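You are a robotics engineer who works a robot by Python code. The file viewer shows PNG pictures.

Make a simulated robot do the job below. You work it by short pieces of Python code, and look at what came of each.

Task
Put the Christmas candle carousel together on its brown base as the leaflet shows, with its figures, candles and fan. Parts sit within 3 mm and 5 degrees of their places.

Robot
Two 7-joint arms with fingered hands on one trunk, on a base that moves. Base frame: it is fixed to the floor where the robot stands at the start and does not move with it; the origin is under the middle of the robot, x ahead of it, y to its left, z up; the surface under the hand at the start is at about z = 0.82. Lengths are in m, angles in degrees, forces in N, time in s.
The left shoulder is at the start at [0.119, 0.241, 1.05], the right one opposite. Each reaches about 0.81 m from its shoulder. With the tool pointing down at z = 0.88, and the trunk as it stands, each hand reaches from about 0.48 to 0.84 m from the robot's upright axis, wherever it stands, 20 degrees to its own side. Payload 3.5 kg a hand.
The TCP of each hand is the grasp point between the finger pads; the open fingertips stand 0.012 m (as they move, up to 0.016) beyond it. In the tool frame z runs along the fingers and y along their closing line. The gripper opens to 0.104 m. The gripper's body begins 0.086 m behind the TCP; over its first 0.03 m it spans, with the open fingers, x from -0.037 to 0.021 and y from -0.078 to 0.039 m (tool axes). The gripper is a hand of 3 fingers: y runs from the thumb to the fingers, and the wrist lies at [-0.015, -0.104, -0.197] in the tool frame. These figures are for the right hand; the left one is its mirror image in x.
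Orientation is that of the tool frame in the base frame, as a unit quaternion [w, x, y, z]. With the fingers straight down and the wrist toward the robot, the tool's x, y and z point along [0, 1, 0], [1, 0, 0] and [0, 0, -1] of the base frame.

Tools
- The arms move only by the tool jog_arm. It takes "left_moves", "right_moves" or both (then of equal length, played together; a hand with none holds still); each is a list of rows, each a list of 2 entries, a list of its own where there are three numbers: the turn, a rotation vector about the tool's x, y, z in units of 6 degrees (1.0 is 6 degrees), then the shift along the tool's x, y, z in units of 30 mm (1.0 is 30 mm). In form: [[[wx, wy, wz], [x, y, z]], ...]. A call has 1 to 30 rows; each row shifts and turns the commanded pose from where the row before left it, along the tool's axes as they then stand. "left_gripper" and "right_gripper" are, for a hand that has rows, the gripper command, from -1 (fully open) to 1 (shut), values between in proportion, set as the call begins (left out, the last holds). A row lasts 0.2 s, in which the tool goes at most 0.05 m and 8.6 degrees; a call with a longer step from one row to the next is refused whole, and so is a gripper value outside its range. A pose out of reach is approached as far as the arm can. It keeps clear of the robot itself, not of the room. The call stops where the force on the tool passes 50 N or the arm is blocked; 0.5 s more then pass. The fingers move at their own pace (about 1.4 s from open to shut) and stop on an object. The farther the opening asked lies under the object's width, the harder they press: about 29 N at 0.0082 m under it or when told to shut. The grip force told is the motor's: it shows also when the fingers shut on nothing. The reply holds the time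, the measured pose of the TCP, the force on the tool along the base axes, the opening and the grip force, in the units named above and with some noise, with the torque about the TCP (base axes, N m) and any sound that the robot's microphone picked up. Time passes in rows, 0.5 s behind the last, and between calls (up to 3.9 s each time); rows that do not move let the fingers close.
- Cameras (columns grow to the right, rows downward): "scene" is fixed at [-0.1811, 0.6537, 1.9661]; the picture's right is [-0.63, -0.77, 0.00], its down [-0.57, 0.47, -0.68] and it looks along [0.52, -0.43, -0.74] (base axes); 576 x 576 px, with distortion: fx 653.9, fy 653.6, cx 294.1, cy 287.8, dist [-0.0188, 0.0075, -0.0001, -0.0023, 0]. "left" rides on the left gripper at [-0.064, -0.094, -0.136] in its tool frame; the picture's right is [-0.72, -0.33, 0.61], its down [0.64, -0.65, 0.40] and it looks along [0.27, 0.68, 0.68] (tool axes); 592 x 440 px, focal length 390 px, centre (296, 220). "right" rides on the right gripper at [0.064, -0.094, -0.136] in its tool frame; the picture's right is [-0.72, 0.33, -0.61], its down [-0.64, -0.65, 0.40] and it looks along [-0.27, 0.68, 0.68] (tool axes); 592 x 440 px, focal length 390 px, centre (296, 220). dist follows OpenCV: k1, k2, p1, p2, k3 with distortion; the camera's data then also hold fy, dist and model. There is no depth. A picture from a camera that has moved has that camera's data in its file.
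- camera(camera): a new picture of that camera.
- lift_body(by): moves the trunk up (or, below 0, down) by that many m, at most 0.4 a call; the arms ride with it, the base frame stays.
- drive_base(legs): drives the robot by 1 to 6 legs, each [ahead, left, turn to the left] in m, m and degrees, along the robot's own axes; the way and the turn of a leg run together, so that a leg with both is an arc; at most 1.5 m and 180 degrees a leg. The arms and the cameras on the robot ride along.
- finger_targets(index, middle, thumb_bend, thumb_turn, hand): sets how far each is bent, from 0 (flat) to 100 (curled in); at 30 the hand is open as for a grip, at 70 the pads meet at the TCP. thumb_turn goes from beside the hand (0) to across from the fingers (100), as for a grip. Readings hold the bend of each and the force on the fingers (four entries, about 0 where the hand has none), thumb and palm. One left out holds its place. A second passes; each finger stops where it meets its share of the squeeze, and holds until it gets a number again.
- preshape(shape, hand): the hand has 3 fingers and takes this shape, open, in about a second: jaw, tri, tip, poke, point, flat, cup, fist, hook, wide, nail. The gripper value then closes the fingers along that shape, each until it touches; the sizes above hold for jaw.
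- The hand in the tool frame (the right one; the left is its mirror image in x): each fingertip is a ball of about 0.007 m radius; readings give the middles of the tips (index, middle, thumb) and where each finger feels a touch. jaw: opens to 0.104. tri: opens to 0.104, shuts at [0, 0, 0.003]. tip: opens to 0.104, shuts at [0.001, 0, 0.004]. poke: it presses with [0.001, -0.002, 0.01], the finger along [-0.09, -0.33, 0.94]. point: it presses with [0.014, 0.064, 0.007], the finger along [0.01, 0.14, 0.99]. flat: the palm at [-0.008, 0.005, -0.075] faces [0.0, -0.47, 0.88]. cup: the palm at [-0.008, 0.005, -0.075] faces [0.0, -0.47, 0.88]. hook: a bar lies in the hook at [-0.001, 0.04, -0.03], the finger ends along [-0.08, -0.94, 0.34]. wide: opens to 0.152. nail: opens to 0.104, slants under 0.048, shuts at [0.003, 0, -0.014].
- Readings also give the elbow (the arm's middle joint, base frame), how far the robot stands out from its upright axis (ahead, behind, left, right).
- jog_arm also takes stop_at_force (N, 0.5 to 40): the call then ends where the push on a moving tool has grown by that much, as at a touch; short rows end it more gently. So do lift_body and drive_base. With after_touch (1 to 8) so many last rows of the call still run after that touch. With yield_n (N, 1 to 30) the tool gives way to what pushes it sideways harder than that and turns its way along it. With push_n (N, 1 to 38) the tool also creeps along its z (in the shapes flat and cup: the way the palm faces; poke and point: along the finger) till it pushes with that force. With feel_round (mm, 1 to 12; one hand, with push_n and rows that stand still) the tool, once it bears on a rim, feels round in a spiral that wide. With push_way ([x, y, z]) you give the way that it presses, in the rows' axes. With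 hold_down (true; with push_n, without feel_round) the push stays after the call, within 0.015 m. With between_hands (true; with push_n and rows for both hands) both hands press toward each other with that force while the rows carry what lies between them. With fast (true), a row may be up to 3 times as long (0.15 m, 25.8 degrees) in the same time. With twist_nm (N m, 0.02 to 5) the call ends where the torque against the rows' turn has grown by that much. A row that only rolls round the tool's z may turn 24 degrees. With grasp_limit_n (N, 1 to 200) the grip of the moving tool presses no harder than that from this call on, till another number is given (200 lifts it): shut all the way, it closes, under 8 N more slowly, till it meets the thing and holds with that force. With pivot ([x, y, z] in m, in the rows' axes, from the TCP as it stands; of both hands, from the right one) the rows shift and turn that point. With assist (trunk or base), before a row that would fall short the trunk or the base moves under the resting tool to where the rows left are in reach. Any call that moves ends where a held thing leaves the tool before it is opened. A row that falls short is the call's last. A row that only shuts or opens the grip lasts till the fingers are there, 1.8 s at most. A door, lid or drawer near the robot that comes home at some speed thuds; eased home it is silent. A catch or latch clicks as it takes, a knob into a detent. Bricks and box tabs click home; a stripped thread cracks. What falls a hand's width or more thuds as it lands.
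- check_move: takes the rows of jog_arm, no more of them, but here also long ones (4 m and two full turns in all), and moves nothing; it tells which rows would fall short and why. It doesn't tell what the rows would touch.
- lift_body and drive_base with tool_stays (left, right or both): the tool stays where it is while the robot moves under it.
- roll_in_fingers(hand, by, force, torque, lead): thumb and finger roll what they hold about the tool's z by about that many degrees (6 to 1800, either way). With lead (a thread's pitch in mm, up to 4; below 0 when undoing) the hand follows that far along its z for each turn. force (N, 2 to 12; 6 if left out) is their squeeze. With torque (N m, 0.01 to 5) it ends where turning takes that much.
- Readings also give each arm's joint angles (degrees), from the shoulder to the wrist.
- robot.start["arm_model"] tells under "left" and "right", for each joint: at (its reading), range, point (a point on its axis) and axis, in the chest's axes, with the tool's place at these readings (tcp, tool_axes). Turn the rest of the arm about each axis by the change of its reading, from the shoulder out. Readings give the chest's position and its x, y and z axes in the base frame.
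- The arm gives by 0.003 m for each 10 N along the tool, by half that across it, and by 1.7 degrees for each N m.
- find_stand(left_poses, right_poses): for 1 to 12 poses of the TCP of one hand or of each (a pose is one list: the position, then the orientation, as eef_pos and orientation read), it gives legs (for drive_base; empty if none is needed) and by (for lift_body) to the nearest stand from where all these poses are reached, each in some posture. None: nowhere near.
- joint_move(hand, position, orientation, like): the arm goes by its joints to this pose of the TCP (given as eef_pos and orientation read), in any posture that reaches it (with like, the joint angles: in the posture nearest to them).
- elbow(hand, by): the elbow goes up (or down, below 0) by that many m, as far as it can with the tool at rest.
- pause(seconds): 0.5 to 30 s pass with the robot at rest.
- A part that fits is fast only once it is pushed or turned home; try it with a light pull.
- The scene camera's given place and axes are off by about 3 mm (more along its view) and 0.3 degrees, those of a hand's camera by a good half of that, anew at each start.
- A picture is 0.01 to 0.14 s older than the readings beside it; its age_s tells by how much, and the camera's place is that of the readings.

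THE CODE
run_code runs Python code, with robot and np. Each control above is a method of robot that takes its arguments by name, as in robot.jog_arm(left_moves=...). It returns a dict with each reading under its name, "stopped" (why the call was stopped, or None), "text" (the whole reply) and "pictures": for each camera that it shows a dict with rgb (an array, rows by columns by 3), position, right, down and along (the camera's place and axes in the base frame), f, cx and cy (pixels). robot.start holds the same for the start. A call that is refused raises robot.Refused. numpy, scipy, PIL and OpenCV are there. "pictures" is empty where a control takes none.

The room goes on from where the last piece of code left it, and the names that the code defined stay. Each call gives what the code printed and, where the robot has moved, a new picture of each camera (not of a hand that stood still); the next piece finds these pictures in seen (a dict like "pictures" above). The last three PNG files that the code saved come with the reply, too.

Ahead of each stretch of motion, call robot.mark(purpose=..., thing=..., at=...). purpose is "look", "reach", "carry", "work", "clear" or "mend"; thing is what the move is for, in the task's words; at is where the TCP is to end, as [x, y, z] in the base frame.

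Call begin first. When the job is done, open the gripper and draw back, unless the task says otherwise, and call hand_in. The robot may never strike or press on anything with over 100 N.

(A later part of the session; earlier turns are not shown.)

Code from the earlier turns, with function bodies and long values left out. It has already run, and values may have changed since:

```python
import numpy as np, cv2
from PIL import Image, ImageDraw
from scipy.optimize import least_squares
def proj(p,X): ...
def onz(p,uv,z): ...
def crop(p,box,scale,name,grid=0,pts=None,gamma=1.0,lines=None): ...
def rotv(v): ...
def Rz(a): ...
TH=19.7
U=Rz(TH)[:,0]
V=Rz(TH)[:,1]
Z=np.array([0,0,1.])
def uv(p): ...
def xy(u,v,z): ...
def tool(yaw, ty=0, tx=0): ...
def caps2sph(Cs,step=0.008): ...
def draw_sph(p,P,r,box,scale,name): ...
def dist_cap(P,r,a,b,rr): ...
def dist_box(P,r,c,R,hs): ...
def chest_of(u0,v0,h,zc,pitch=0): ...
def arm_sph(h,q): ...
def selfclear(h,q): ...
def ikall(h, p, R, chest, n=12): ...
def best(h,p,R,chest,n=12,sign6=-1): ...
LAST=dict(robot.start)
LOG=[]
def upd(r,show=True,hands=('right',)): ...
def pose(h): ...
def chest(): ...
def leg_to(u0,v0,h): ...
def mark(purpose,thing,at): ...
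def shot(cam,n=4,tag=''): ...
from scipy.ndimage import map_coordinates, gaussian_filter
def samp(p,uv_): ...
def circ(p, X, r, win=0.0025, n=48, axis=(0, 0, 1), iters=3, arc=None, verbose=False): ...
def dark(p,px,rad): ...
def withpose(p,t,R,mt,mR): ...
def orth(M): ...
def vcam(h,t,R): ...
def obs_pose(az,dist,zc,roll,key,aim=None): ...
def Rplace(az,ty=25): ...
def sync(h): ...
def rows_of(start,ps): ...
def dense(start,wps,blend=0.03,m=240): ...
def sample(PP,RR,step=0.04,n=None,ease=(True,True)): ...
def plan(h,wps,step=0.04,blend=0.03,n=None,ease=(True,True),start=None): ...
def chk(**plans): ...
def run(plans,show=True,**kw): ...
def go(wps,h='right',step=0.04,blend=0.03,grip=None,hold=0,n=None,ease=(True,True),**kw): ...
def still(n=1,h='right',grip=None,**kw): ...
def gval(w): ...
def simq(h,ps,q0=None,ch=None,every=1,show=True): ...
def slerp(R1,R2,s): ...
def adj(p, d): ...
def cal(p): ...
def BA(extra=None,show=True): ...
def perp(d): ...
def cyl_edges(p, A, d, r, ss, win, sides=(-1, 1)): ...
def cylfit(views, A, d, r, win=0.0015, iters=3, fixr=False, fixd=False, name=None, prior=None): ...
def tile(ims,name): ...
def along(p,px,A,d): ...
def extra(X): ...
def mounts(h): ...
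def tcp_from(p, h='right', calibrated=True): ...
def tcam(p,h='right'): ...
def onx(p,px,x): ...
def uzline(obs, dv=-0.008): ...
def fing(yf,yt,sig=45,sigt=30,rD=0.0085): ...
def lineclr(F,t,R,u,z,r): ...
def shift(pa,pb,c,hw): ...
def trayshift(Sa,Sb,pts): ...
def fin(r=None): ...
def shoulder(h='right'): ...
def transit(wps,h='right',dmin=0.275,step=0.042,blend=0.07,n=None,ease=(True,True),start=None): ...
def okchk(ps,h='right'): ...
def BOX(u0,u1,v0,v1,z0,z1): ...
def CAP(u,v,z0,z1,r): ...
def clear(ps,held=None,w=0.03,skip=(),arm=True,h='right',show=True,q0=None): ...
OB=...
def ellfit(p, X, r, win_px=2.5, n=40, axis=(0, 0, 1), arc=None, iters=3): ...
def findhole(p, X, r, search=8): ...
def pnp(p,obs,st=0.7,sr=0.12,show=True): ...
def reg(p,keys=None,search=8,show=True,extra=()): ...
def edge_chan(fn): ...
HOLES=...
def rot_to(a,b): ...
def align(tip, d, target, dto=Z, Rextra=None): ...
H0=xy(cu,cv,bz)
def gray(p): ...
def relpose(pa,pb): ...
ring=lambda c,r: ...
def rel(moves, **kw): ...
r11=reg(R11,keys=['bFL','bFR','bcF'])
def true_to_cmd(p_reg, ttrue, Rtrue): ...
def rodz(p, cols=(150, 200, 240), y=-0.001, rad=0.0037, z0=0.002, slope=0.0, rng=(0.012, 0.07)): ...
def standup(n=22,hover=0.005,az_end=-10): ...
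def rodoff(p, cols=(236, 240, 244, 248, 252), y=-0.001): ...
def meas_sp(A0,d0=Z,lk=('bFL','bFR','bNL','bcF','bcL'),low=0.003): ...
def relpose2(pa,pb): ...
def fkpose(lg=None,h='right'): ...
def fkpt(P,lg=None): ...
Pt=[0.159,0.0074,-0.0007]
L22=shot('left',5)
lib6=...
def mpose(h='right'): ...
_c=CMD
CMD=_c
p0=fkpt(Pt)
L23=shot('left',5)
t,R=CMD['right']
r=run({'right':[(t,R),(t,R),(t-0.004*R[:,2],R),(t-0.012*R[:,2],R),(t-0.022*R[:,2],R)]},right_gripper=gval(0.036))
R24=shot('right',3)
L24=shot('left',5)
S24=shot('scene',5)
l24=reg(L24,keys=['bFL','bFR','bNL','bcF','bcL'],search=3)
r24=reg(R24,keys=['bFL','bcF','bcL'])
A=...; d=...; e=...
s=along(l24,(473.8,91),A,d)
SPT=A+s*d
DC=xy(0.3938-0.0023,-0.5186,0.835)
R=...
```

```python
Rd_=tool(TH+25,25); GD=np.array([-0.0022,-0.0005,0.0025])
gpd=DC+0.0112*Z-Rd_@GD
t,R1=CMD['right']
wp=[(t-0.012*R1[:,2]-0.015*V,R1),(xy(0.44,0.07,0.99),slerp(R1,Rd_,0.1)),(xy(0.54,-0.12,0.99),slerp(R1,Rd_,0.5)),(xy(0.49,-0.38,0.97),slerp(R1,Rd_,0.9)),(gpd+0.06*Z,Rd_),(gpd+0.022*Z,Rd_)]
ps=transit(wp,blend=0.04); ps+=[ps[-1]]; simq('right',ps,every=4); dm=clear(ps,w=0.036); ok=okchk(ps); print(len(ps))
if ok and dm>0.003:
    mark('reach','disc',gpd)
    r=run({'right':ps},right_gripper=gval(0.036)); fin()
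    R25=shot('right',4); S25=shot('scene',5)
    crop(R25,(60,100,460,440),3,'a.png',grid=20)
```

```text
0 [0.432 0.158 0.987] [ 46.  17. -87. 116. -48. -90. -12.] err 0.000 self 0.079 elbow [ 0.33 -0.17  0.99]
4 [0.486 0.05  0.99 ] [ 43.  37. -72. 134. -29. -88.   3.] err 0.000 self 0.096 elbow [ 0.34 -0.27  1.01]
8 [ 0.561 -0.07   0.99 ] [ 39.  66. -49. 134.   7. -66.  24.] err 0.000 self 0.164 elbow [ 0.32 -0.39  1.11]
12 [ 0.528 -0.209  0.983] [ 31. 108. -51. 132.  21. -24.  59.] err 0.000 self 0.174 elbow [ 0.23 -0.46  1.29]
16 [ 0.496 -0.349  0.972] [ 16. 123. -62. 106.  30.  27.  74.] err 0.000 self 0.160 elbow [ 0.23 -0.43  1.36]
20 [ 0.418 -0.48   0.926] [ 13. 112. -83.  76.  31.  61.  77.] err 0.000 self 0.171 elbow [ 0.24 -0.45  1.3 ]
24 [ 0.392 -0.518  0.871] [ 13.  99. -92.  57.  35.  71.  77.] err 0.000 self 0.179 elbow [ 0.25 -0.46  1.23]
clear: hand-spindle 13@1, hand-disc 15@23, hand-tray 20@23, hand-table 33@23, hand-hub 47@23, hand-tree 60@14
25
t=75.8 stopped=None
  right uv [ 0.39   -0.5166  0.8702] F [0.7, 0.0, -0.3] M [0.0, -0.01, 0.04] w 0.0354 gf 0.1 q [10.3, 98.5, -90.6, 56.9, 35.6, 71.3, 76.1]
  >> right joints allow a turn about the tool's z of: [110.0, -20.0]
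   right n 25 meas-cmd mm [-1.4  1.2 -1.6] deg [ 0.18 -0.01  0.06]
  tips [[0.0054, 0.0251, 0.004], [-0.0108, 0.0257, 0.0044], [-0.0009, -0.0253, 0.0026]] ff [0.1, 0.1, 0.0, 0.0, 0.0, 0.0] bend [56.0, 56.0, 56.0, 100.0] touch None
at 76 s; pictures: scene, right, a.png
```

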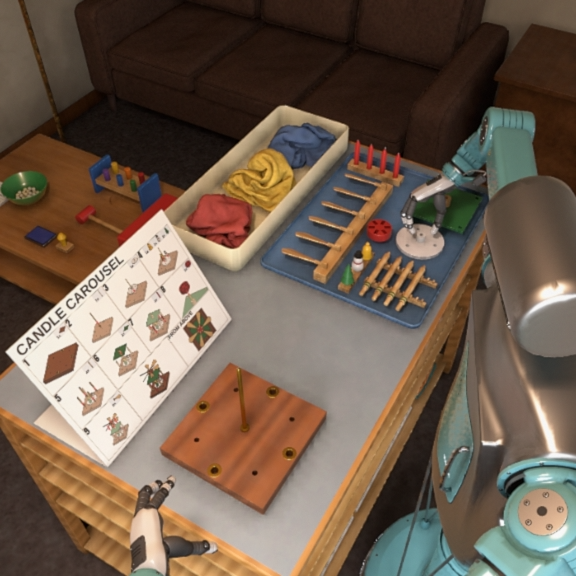

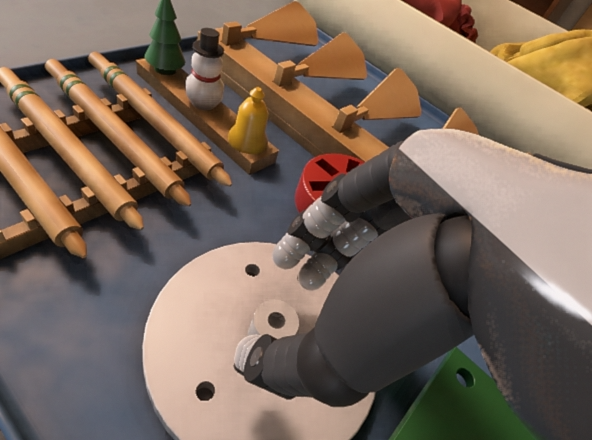

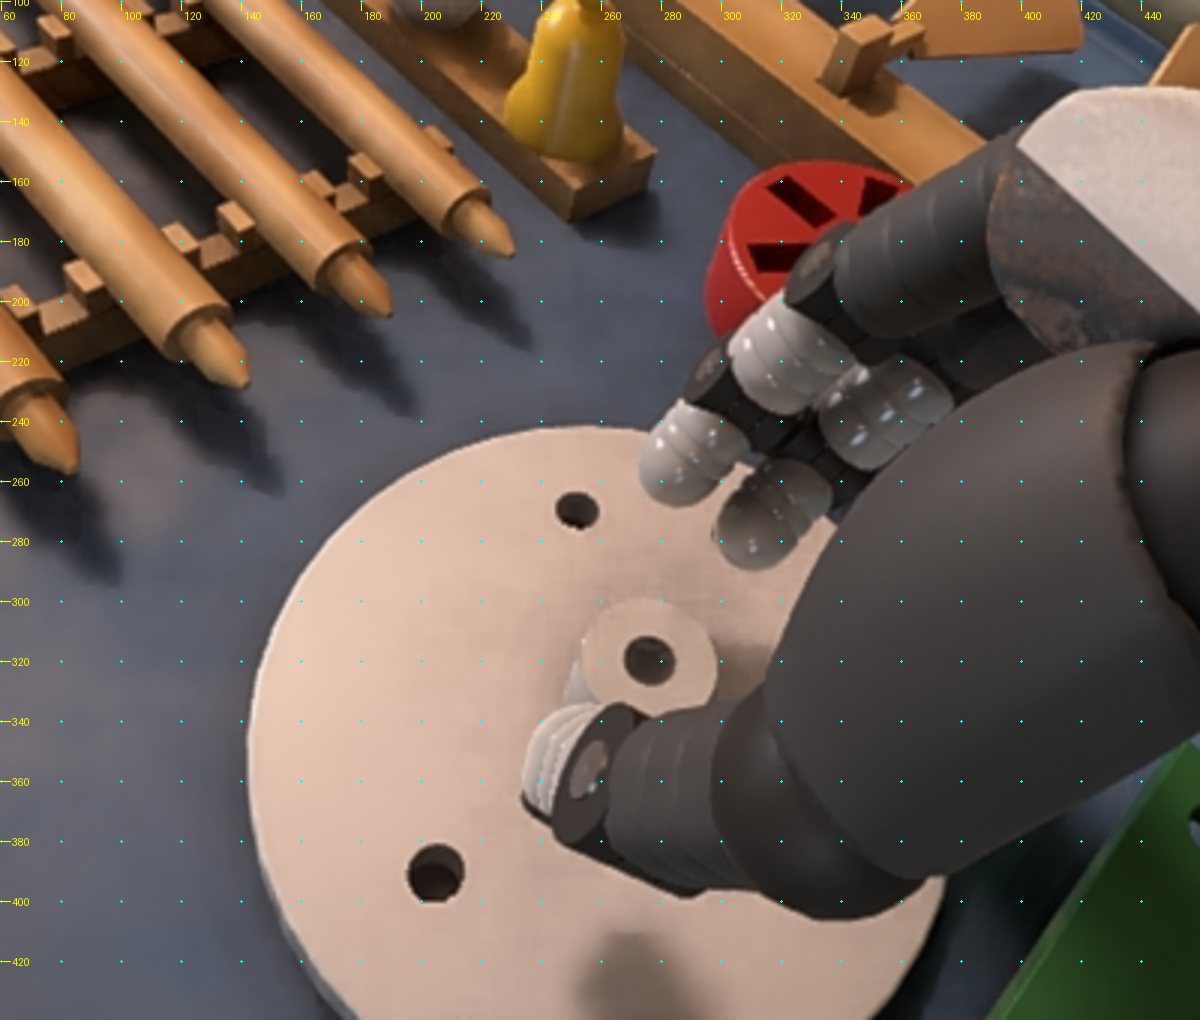

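```python
lib12=r'''
HANDMASK=np.array([(592,120),(440,122),(398,140),(335,172),(300,205),(270,245),(255,280),(258,300),(245,325),(230,350),(235,378),(290,402),(340,410),(372,392),(465,330),(500,400),(525,440),(592,440)])
def circle_pts(c,r,n=36,arc=(0,360)):
    th=np.radians(np.linspace(*arc,n,endpoint=False)); return np.array(c)+r*np.c_[np.cos(th),np.sin(th),0*th],np.c_[-np.sin(th),np.cos(th),0*th]
def seg_pts(a,b,n=12):
    a=np.array(a,float);b=np.array(b,float); s=(np.arange(n)+.5)/n; return a+np.outer(s,b-a),np.tile((b-a)/np.linalg.norm(b-a),(n,1))
def model(*parts): return np.vstack([p[0] for p in parts]),np.vstack([p[1] for p in parts])
def edgefit(views,t,R,wins=(6,3,2,1.6),st=5,sr=(3,3,3),name=None,mask=True,gmin=6,scale=None,mm=None):
    # views: list of (pic, model[, mask polygon list]); pose (t,R) of the object; priors st mm, sr deg about world axes
    t0,R0=np.array(t,float),R; x=np.zeros(6); st=np.ones(3)*st; sr=np.ones(3)*sr
    un=lambda x:(t0+x[:3]/1000,rotv(np.radians(x[3:]))@R0)
    for win in wins:
        t,R=un(x); data=[]
        for vw in views:
            p,mod=vw[:2]; P,T=mod(p,t,R) if callable(mod) else mod
            c=proj(p,P@R.T+t); tg=proj(p,(P+1e-4*T)@R.T+t)-c; nn=np.c_[tg[:,1],-tg[:,0]]; nn/=np.linalg.norm(nn,axis=1,keepdims=True)+1e-12
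            H_,W_=p['rgb'].shape[:2]; ok=(c[:,0]>win)&(c[:,0]<W_-1-win)&(c[:,1]>win)&(c[:,1]<H_-1-win)
            for poly in (vw[2] if len(vw)>2 else ([HANDMASK] if mask and p.get('cam')=='right' else [])):
                ok&=np.array([cv2.pointPolygonTest(np.float32(poly),(float(a),float(b)),False)<0 for a,b in c])
            s=np.linspace(-win,win,int(win*8)+1); col=samp(p,c[:,None]+nn[:,None]*s[None,:,None]); ds=s[1]-s[0]
            g=np.linalg.norm(np.gradient(gaussian_filter(col,(0,1.5,0)),axis=1),axis=2)/ds; k=g.argmax(1)
            w=np.clip(g-0.6*g.max(1,keepdims=True),0,None)*(np.abs(s[None]-s[k][:,None])<1.6); e=(w*s).sum(1)/(w.sum(1)+1e-9)
            ok&=(g.max(1)>gmin)&(k>0)&(k<len(s)-1); data.append((p,P[ok],c[ok]+nn[ok]*e[ok,None],nn[ok],c))
        def res(x):
            t,R=un(x); return np.concatenate([((proj(p,P@R.T+t)-E)*nn).sum(1)/0.35 for p,P,E,nn,_ in data if len(P)]+[x[:3]/st,x[3:]/sr])
        f=least_squares(res,x,loss='cauchy',f_scale=max(1.0,win/2)); x=f.x
    t,R=un(x)
    if name:
        ims=[]
        for (p,P,E,nn,c),vw in zip(data,views):
            Pa=(vw[1](p,t,R) if callable(vw[1]) else vw[1])[0]; c=proj(p,Pa@R.T+t); lo=np.maximum(c.min(0)-15,0).astype(int); hi=np.minimum(c.max(0)+15,p['rgb'].shape[1::-1]).astype(int)
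            sc=min(10,(scale or 750)/max(hi-lo)); im=crop(p,(lo[0],lo[1],hi[0],hi[1]),sc,None,gamma=0.85); dr_=ImageDraw.Draw(im)
            for u_,v_ in c: a,b=(u_+.5-lo[0])*sc,(v_+.5-lo[1])*sc; dr_.ellipse([a-1,b-1,a+1,b+1],fill=(0,255,0))
            ims.append(im)
        tile(ims,name)
    J=f.jac; cov=np.linalg.inv(J.T@J)
    return t,R,dict(med=round(float(np.median(np.abs(f.fun[:-6])))*0.35,2),n=[len(D[1]) for D in data],sd=np.sqrt(np.diag(cov)).round(2))
def ypr(R):
    z=uv(R[:,2]); x=uv(R[:,0]); return 'tilt(u,v) %.2f %.2f yaw %.2f'%(np.degrees(z[0]),np.degrees(z[1]),np.degrees(np.arctan2(x[1],x[0])))
'''
open('lib12.py','w').write(lib12); exec(lib12)
c25=cal(R25)
for n,px,z,rr in (('boss',(276,320),0.8525,0.004),('bossrim',(276,320),0.8525,0.011),('A',(252,269.5),0.835,0.004),('C',(205,390.5),0.835,0.004)):
    o=circ(c25,onz(c25,px,z),rr,win=0.0015,arc=None if n!='bossrim' else (-110,110)); print(n,uv(o[0]),round(o[1]*2000,2),round(o[2],2))
o=circ(c25,DC,0.06,win=0.003,arc=(70,250)); print('rim',uv(o[0]),o[1])
def discmodel(bh=0.0175,R_=0.06,rh=0.040):
    return model(circle_pts((0,0,0),R_,120),circle_pts((0,0,bh),0.004,24),circle_pts((0,0,bh),0.011,36),*[circle_pts((rh*np.cos(a),rh*np.sin(a),0),0.004,24) for a in np.radians([60,180,300])])
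for bh in (0.016,0.018,0.02):
    t,R,i=edgefit([(c25,discmodel(bh),[HANDMASK[[0,1,2,3,4,5]].tolist()+[(270,270),(310,295),(300,335),(245,330),(230,350),(235,378),(290,402),(340,410),(372,392),(465,330),(500,400),(525,440),(592,440)]])],DC,Rz(TH+0.8),sr=(0.15,0.15,3),name='a.png'); print(bh,uv(t),ypr(R),i)
```

```text
boss [ 0.3922 -0.5207  0.8525] 8.41 0.03
bossrim [ 0.3927 -0.5206  0.8525] 21.15 0.19
A [ 0.4111 -0.4858  0.835 ] 8.21 0.06
C [ 0.3521 -0.5216  0.835 ] 8.3 0.03
rim [ 0.3916 -0.5209  0.835 ] 0.05954421925115472
0.016 [ 0.3922 -0.5209  0.8358] tilt(u,v) 0.49 1.44 yaw 1.36 {'med': 0.33, 'n': [155], 'sd': array([0.05, 0.09, 0.23, 0.15, 0.12, 0.1 ])}
0.018 [ 0.3925 -0.5205  0.8337] tilt(u,v) 0.04 0.11 yaw 1.18 {'med': 0.25, 'n': [154], 'sd': array([0.04, 0.06, 0.12, 0.12, 0.11, 0.12])}
0.02 [ 0.3925 -0.5205  0.8328] tilt(u,v) -0.73 -0.57 yaw 0.89 {'med': 0.3, 'n': [154], 'sd': array([0.05, 0.08, 0.18, 0.12, 0.17, 0.11])}
at 76 s; pictures: a.png
```

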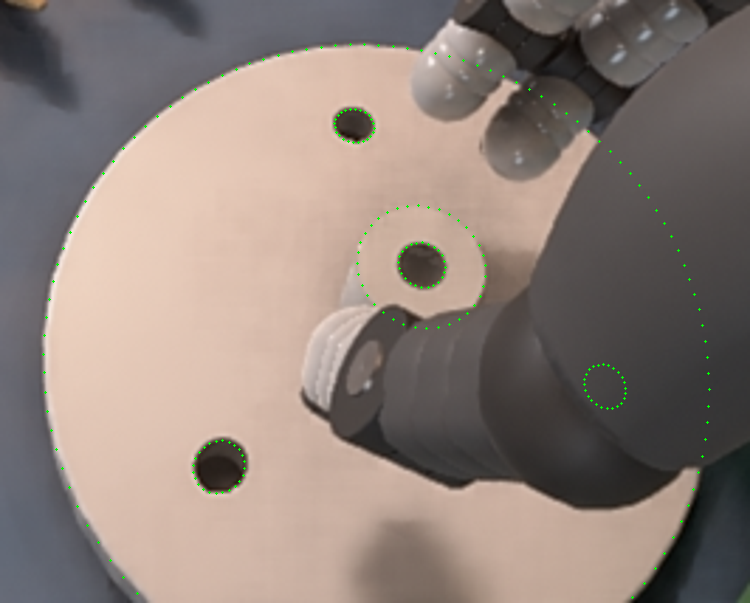

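```python
import inspect
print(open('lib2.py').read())
s=open('lib3.py').read(); print(s[:3000])
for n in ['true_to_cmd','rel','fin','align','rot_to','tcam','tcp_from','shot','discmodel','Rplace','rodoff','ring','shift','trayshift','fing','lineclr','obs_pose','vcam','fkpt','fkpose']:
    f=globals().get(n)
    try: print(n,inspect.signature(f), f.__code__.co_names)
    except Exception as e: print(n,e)
print({k:(v[0],)+tuple(np.round(uv(x),3) if np.ndim(x)==1 and i<2 and (v[0]=='c' or i==0) else np.round(x,3) for i,x in enumerate(v[1:]) if np.ndim(x)<2) for k,v in OB.items()})
```

```text
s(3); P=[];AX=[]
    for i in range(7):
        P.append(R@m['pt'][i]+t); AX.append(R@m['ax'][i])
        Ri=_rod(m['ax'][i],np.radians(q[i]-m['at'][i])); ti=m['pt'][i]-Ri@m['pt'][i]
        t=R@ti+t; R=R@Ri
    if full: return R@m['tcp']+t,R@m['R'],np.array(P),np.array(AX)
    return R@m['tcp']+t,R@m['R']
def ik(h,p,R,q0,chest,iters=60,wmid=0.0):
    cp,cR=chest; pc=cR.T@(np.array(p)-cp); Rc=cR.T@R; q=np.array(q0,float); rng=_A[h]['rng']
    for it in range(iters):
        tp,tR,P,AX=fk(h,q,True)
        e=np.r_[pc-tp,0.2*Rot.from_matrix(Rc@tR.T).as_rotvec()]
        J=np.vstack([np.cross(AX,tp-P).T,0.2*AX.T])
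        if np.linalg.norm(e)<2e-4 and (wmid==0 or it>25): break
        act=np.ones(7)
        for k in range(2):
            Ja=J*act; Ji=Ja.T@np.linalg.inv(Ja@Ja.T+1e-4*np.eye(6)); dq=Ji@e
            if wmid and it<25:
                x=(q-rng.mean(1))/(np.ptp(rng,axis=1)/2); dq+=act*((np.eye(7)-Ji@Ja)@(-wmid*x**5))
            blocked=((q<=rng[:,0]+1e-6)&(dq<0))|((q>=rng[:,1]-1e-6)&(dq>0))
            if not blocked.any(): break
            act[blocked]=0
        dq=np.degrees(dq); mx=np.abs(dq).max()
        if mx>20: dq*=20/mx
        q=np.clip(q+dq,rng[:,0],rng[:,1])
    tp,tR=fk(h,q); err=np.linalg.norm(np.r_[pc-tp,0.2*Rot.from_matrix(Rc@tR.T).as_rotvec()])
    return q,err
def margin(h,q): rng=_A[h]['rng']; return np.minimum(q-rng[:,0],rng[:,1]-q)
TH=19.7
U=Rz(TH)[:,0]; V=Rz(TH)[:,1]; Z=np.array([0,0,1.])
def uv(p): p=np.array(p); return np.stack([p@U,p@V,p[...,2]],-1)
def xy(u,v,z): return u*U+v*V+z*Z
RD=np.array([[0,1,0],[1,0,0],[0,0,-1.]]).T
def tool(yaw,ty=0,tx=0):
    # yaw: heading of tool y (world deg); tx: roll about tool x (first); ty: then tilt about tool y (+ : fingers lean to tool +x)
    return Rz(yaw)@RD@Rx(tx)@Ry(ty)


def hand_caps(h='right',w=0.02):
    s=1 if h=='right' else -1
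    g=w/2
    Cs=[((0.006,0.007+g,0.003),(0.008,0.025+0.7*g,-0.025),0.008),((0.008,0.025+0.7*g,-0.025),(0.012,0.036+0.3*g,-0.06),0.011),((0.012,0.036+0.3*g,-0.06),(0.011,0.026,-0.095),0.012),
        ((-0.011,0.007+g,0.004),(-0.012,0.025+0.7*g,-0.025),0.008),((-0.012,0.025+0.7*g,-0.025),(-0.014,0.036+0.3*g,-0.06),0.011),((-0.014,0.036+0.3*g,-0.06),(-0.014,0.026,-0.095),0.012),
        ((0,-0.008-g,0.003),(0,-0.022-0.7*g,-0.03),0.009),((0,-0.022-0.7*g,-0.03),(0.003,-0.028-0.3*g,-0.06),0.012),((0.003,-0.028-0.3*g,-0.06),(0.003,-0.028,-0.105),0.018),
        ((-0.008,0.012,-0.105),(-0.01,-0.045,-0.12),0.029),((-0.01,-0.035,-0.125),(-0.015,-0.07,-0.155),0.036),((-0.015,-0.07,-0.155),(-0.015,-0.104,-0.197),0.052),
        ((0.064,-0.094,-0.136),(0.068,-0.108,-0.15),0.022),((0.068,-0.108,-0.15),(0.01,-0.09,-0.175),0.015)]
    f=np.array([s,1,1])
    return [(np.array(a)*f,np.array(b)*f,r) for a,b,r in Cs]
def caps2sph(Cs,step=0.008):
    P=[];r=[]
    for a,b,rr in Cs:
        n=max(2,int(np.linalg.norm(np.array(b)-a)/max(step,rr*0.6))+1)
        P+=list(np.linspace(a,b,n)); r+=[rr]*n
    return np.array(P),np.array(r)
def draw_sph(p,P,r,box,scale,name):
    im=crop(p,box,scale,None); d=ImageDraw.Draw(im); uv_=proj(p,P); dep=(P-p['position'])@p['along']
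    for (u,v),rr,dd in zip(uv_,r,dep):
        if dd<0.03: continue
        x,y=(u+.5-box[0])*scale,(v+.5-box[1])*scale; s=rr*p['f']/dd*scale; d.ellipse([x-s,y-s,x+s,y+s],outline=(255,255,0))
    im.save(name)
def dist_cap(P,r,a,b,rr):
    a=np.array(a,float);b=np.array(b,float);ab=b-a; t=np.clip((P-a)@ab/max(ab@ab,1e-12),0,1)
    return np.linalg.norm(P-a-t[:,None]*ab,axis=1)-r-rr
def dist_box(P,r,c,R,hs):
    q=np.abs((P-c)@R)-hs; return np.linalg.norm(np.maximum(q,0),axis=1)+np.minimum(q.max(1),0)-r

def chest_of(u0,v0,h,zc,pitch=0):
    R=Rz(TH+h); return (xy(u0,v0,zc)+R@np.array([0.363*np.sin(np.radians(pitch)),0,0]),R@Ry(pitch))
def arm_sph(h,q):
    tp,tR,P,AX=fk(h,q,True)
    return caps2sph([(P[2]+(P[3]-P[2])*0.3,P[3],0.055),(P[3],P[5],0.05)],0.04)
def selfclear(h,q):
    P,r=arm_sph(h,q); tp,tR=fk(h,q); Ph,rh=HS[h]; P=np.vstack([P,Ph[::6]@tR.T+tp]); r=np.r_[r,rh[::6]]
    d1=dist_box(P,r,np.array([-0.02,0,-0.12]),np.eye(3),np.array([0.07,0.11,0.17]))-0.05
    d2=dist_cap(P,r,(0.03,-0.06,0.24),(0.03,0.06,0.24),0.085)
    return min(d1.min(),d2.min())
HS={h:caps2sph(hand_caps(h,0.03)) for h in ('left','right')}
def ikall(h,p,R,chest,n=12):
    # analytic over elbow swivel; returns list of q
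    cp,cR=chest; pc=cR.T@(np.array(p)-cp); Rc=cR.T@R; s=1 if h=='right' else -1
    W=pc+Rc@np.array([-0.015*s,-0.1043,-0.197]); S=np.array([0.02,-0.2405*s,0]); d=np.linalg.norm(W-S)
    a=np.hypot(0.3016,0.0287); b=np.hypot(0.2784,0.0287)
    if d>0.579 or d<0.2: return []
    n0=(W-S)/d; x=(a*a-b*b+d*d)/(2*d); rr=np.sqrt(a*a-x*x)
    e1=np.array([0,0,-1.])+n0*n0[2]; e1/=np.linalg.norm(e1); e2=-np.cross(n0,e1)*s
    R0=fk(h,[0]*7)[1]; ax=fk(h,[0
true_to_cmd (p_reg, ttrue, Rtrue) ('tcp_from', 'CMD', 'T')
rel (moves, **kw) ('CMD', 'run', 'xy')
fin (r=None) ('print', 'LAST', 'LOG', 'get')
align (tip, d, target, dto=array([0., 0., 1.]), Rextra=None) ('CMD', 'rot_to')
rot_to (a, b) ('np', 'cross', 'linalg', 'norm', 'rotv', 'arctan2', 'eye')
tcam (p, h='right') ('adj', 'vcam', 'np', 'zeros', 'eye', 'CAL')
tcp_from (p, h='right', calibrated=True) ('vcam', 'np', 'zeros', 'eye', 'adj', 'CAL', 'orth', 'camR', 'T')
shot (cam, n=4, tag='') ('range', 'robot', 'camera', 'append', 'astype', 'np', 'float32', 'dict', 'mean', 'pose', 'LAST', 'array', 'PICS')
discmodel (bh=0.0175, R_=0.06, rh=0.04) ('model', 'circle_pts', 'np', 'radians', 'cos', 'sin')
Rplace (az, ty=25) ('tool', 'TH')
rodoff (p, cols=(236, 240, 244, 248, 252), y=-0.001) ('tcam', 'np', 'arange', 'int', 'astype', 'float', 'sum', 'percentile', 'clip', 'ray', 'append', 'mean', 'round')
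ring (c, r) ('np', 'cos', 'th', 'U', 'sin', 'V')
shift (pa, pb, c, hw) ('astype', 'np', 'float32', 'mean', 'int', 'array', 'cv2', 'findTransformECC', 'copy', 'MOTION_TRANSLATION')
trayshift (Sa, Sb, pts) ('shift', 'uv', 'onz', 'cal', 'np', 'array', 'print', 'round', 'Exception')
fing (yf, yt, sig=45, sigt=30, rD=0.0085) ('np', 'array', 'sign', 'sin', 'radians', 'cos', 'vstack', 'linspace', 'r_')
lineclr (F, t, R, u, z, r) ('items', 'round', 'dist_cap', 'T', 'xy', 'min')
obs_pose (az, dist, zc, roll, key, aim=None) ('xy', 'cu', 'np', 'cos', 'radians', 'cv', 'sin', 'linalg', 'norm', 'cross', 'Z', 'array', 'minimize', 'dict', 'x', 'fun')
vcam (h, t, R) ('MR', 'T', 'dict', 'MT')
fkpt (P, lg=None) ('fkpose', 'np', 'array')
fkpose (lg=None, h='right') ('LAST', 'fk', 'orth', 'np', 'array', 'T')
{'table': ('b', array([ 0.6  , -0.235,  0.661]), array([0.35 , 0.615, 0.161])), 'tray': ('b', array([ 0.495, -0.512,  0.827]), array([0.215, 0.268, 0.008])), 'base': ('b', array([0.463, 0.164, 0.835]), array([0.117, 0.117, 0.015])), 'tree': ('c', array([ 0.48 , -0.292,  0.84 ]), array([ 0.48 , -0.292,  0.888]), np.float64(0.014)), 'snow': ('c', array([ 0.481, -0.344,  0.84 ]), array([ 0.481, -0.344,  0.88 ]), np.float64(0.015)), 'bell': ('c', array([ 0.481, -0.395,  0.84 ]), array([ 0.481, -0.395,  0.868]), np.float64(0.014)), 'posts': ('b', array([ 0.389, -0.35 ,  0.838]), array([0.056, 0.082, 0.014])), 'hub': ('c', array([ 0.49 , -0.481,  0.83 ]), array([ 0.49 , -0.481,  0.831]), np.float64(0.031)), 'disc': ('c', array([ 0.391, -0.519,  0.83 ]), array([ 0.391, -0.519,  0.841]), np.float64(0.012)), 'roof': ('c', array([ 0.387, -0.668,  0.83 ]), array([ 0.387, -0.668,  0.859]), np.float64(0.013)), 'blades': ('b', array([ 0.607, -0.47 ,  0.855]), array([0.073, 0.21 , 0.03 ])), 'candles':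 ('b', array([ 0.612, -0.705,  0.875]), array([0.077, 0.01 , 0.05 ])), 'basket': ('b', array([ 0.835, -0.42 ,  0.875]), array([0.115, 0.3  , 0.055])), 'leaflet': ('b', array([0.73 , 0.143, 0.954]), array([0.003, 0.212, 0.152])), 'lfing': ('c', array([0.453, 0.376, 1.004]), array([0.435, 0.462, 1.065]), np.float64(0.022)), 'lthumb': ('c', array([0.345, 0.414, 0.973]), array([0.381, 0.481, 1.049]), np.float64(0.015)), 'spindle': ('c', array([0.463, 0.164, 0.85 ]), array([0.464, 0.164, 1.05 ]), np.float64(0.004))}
at 76 s; pictures: none, as the robot has not moved
```

```python
R26=shot('right',4); L26=shot('left',2); S26=shot('scene',2)
crop(R26,(0,0,592,440),2,'r26.png'); crop(L26,(0,0,592,440),2,'l26.png'); crop(S26,(100,100,500,450),3,'s26.png')
print(uv(CMD['right'][0]), LAST['right_joint angles'])
```

```text
[ 0.3912 -0.5172  0.871 ] [10.3, 98.5, -90.6, 56.9, 35.6, 71.3, 76.1]
at 76 s; pictures: r26.png, l26.png, s26.png
```

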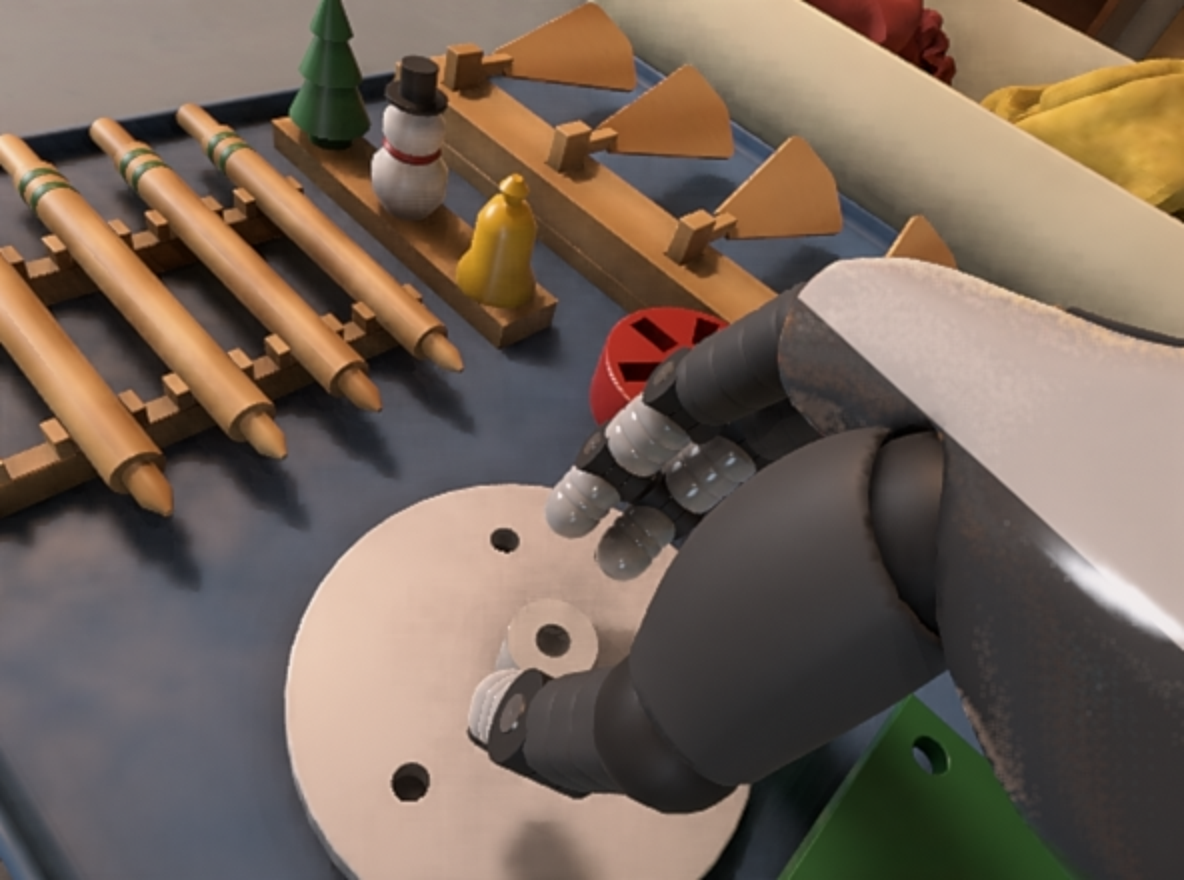

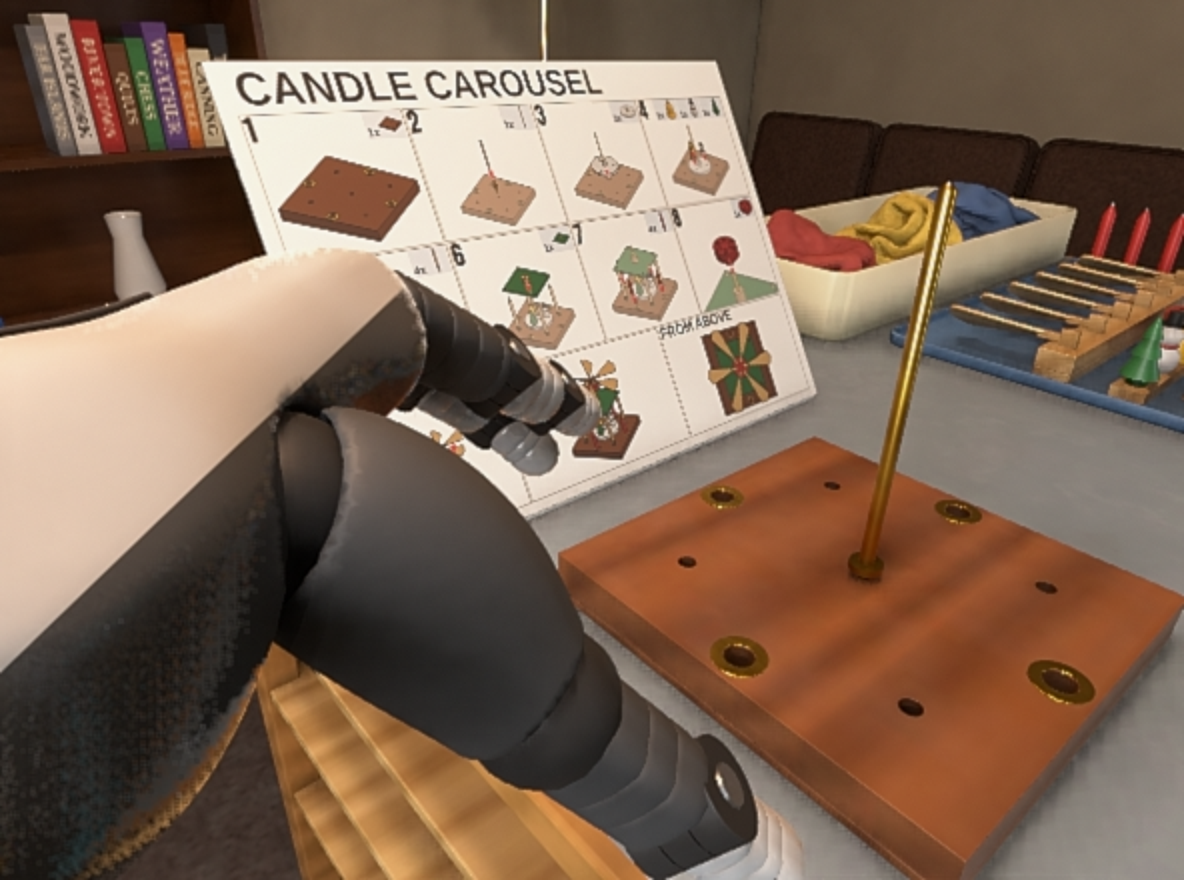

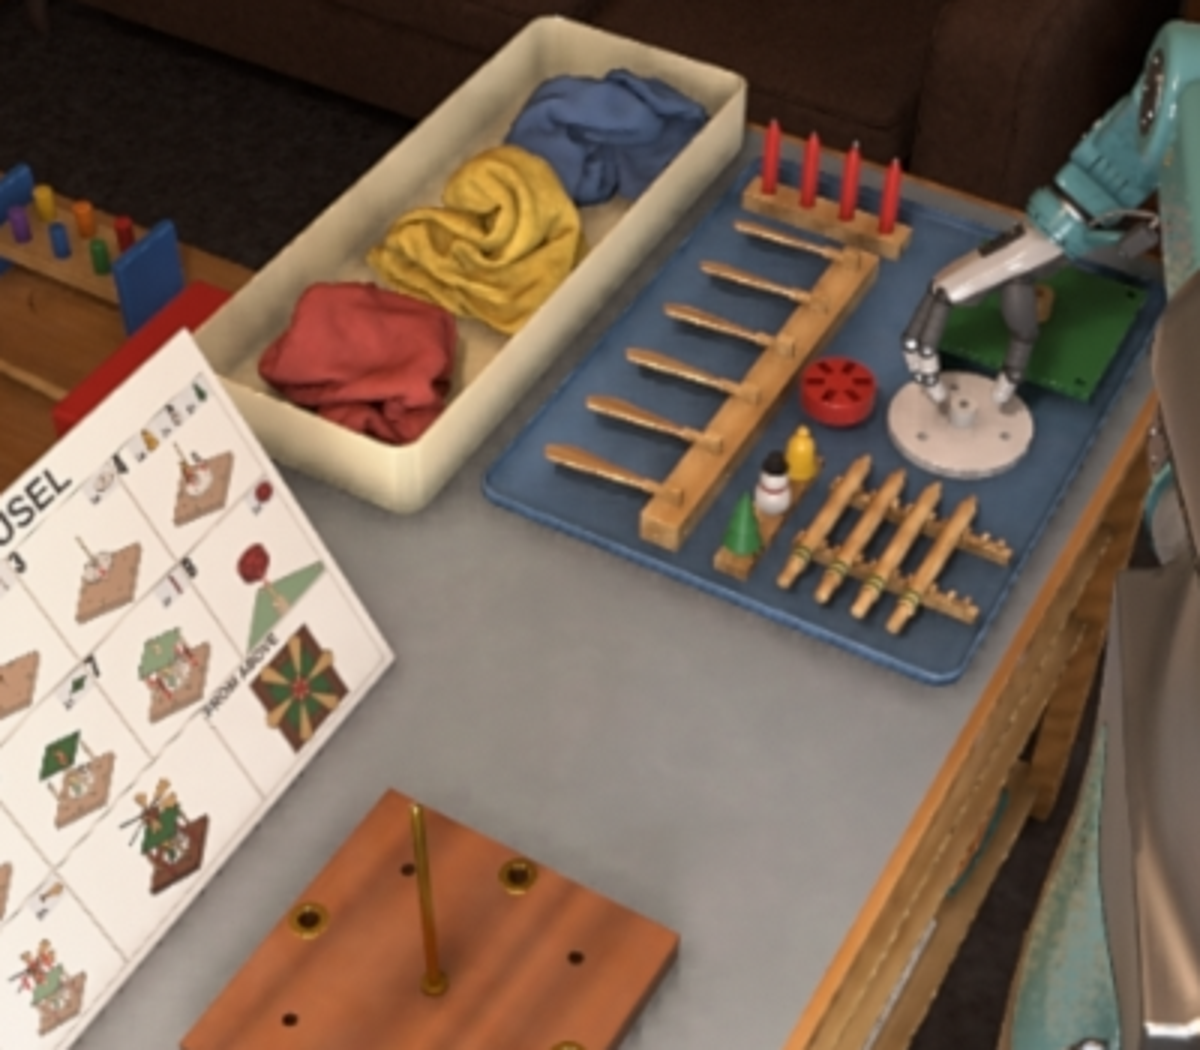

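```python
fin()
print([k for k in LAST.keys()])
c26=cal(R26)
td,Rdk,info=edgefit([(c26,discmodel(0.018))],xy(0.3925,-0.5205,0.8337),Rz(TH+1.2),sr=(0.3,0.3,2),name='d26.png')
print(uv(td),ypr(Rdk),info)
GD=np.array([-0.0022,-0.0005,0.0025])
ttrue=td+Z*0.0112-Rd_@GD
g=true_to_cmd(c26,ttrue,Rd_); print(uv(g[0]),uv(g[0]-CMD['right'][0])*1000)
# tip table
tips=[(l['right_gripper_width'],l.get('right_fingertips',None)) for l in LOG]
for k in LOG[-1]:
    if 'tip' in k: print(k)
```

```text
tips [[0.0054, 0.0251, 0.004], [-0.0108, 0.0257, 0.0044], [-0.0009, -0.0253, 0.0026]] ff [0.1, 0.1, 0.0, 0.0, 0.0, 0.0] bend [56.0, 56.0, 56.0, 100.0] touch None
['stopped', 'text', 'clock', 'left_eef_pos', 'left_orientation', 'left_ft_force', 'left_moment', 'left_gripper_width', 'left_finger_force', 'left_shape', 'left_bend', 'left_finger forces', 'left_fingertips', 'left_joint angles', 'left_elbow', 'right_eef_pos', 'right_orientation', 'right_ft_force', 'right_moment', 'right_gripper_width', 'right_finger_force', 'right_shape', 'right_bend', 'right_finger forces', 'right_fingertips', 'right_joint angles', 'right_elbow', 'trunk travel left (down, up)', 'robot x, y, heading', 'stands out', 'chest position', 'chest axes', 'pictures', 'arm_model', 'cut short', "left joints allow a turn about the tool's z of", "right joints allow a turn about the tool's z of", 'right_touch', 'stopped in row 4 (right hand)', 'stopped in row 3 (right hand)', 'left_mean force', 'right_mean force', 'stopped in row 1 (right hand)', 'stopped in row 6 (right hand)', 'stopped in row 17 (right hand)']
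[ 0.3925 -0.5204  0.8336] tilt(u,v) -0.20 0.33 yaw 1.17 {'med': 0.21, 'n': [103], 'sd': array([0.04, 0.08, 0.17, 0.22, 0.28, 0.12])}
[ 0.3934 -0.5182  0.8486] [  2.2095  -0.9982 -22.3854]
left_fingertips
right_fingertips
at 76 s; pictures: d26.png
```

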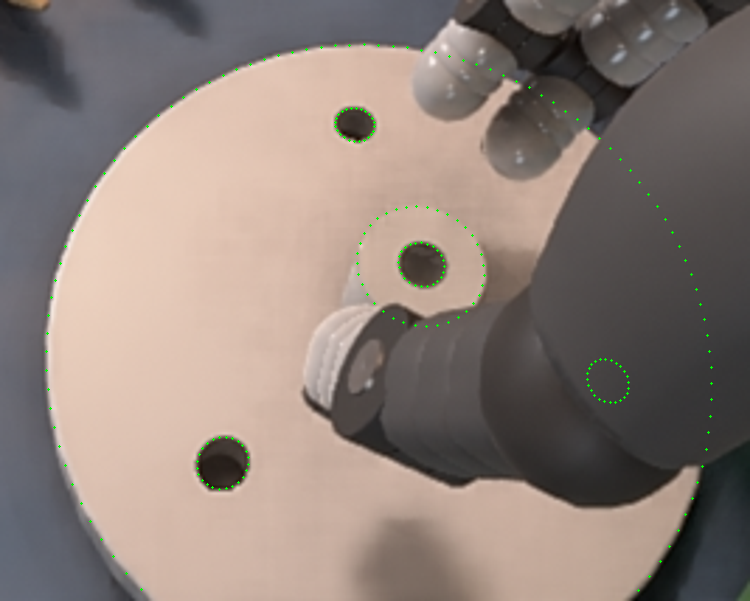

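```python
gD=(g[0]+Z*0.0012,g[1])
r=go(gD,n=5,hold=1,stop_at_force=2.5); fin()
if not r['stopped']:
    r=still(2,grip=1,grasp_limit_n=7); fin()
R27=shot('right',4); c27=cal(R27)
t2,R2,info=edgefit([(c27,discmodel(0.018))],td,Rdk,sr=(3,3,3),name='d27.png'); print(uv(t2),ypr(R2),info)
```

```text
t=77.8 stopped=stopped in row 6 (right hand): the force on the tool changed by as much as was asked; the commanded pose now lies on the row's line, as far along as the tool got
  right uv [ 0.3921 -0.5182  0.8517] F [0.0, 0.4, 1.0] M [0.01, -0.04, 0.04] w 0.0359 gf 0.1 q [10.2, 94.8, -90.4, 52.9, 35.6, 71.4, 76.2]
  >> right joints allow a turn about the tool's z of: [110.0, -20.0] | stopped in row 6 (right hand): the force on the tool changed by as much as was asked; the commanded pose now lies on the row's line, as far along as the tool got
   right n 6 meas-cmd mm [-1.   0.8  1.5] deg [ 0.11 -0.11  0.24]
   (resync)
  tips [[0.0054, 0.0251, 0.004], [-0.0108, 0.0257, 0.0044], [-0.0009, -0.0253, 0.0026]] ff [0.0, 0.9, 0.1, 0.0, 0.0, 0.0] bend [56.0, 56.0, 56.0, 100.0] touch [None, [-0.0156, 0.0223, 0.0119], None]
[ 0.3929 -0.5192  0.8352] tilt(u,v) -0.35 0.36 yaw 1.03 {'med': 0.24, 'n': [113], 'sd': array([0.04, 0.06, 0.16, 0.18, 0.22, 0.1 ])}
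at 78 s; pictures: scene, right, d27.png
```

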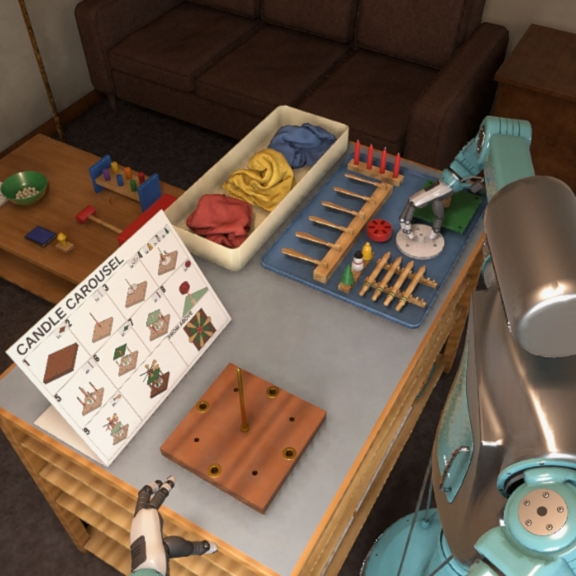

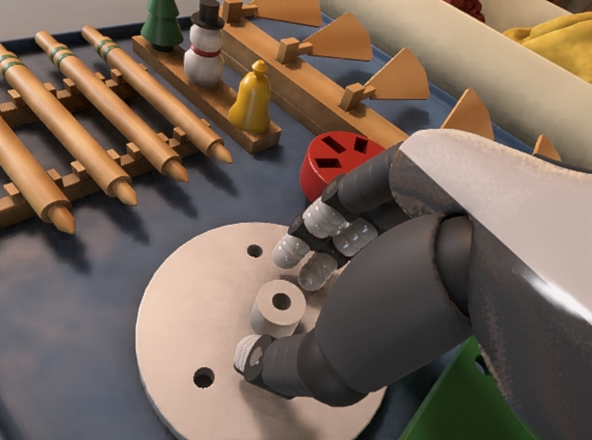

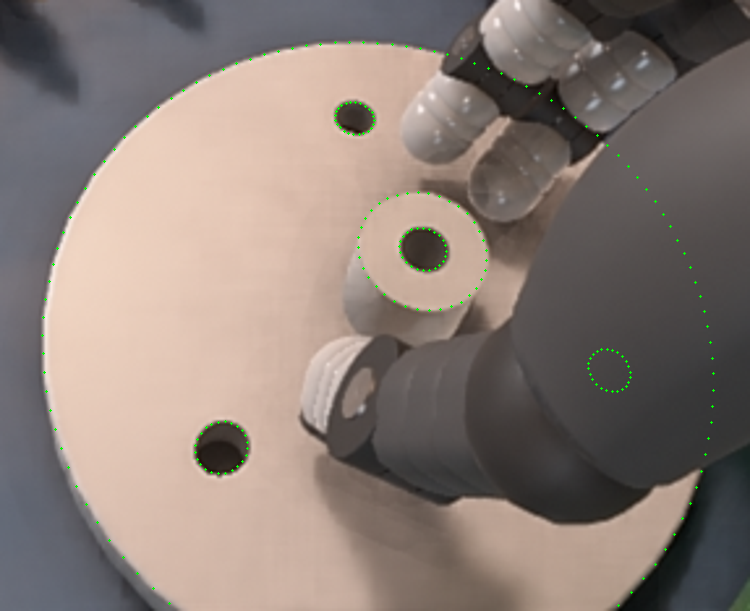

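```python
def intool(p,t,R=None):
    tt,Rt=tcp_from(p); return (Rt.T@(t-tt)) if R is None else (Rt.T@(t-tt),Rt.T@R)
print(tcp_from(c27)[0]-pose('right')[0], intool(c27,t2+R2[:,2]*0.0135))
a=intool(c27,t2+R2[:,2]*0.0135); Rt=tcp_from(c27)[1]
d=Rt@(a-GD); print('needed shift',uv(d)*1000)
```

```text
[0.0004 0.0004 0.001 ] [-0.0027 -0.0003  0.0032]
needed shift [ 0.1974 -0.0603 -0.7953]
at 78 s; pictures: none, as the robot has not moved
```

```python
r=rel([(0.2,0,0.4),(0.2,0,0.4)],right_gripper=1,grasp_limit_n=7); fin()
R28=shot('right',4); c28=cal(R28)
t2,R2,info=edgefit([(c28,discmodel(0.018))],t2,Rdk,sr=(3,3,3),name='d28.png'); print(uv(t2),ypr(R2),info)
print(intool(c28,t2+R2[:,2]*0.0135))
```

```text
t=79.3 stopped=None
  right uv [ 0.3923 -0.5183  0.8516] F [0.0, 0.6, -0.4] M [-0.03, -0.01, 0.02] w 0.0174 gf 7.2 q [10.2, 94.8, -90.4, 52.9, 35.5, 71.3, 76.2]
  >> right joints allow a turn about the tool's z of: [110.0, -20.0]
   right n 2 meas-cmd mm [-0.2 -0.3 -0.7] deg [ 0.04 -0.06  0.26]
  tips [[0.0067, 0.0144, 0.0029], [-0.0107, 0.014, 0.0044], [-0.0001, -0.0159, 0.0032]] ff [3.2, 2.7, 0.0, 0.0, 6.2, 0.0] bend [65.0, 65.0, 63.0, 100.0] touch [[0.0046, 0.0103, 0.0027], [-0.0082, 0.0106, 0.0053], [-0.0001, -0.01, 0.0022]]
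[ 0.3938 -0.5191  0.8354] tilt(u,v) -0.08 0.16 yaw 1.71 {'med': 0.22, 'n': [111], 'sd': array([0.04, 0.07, 0.15, 0.17, 0.24, 0.1 ])}
[-0.0027  0.0005  0.0028]
at 79 s; pictures: scene, right, d28.png
```

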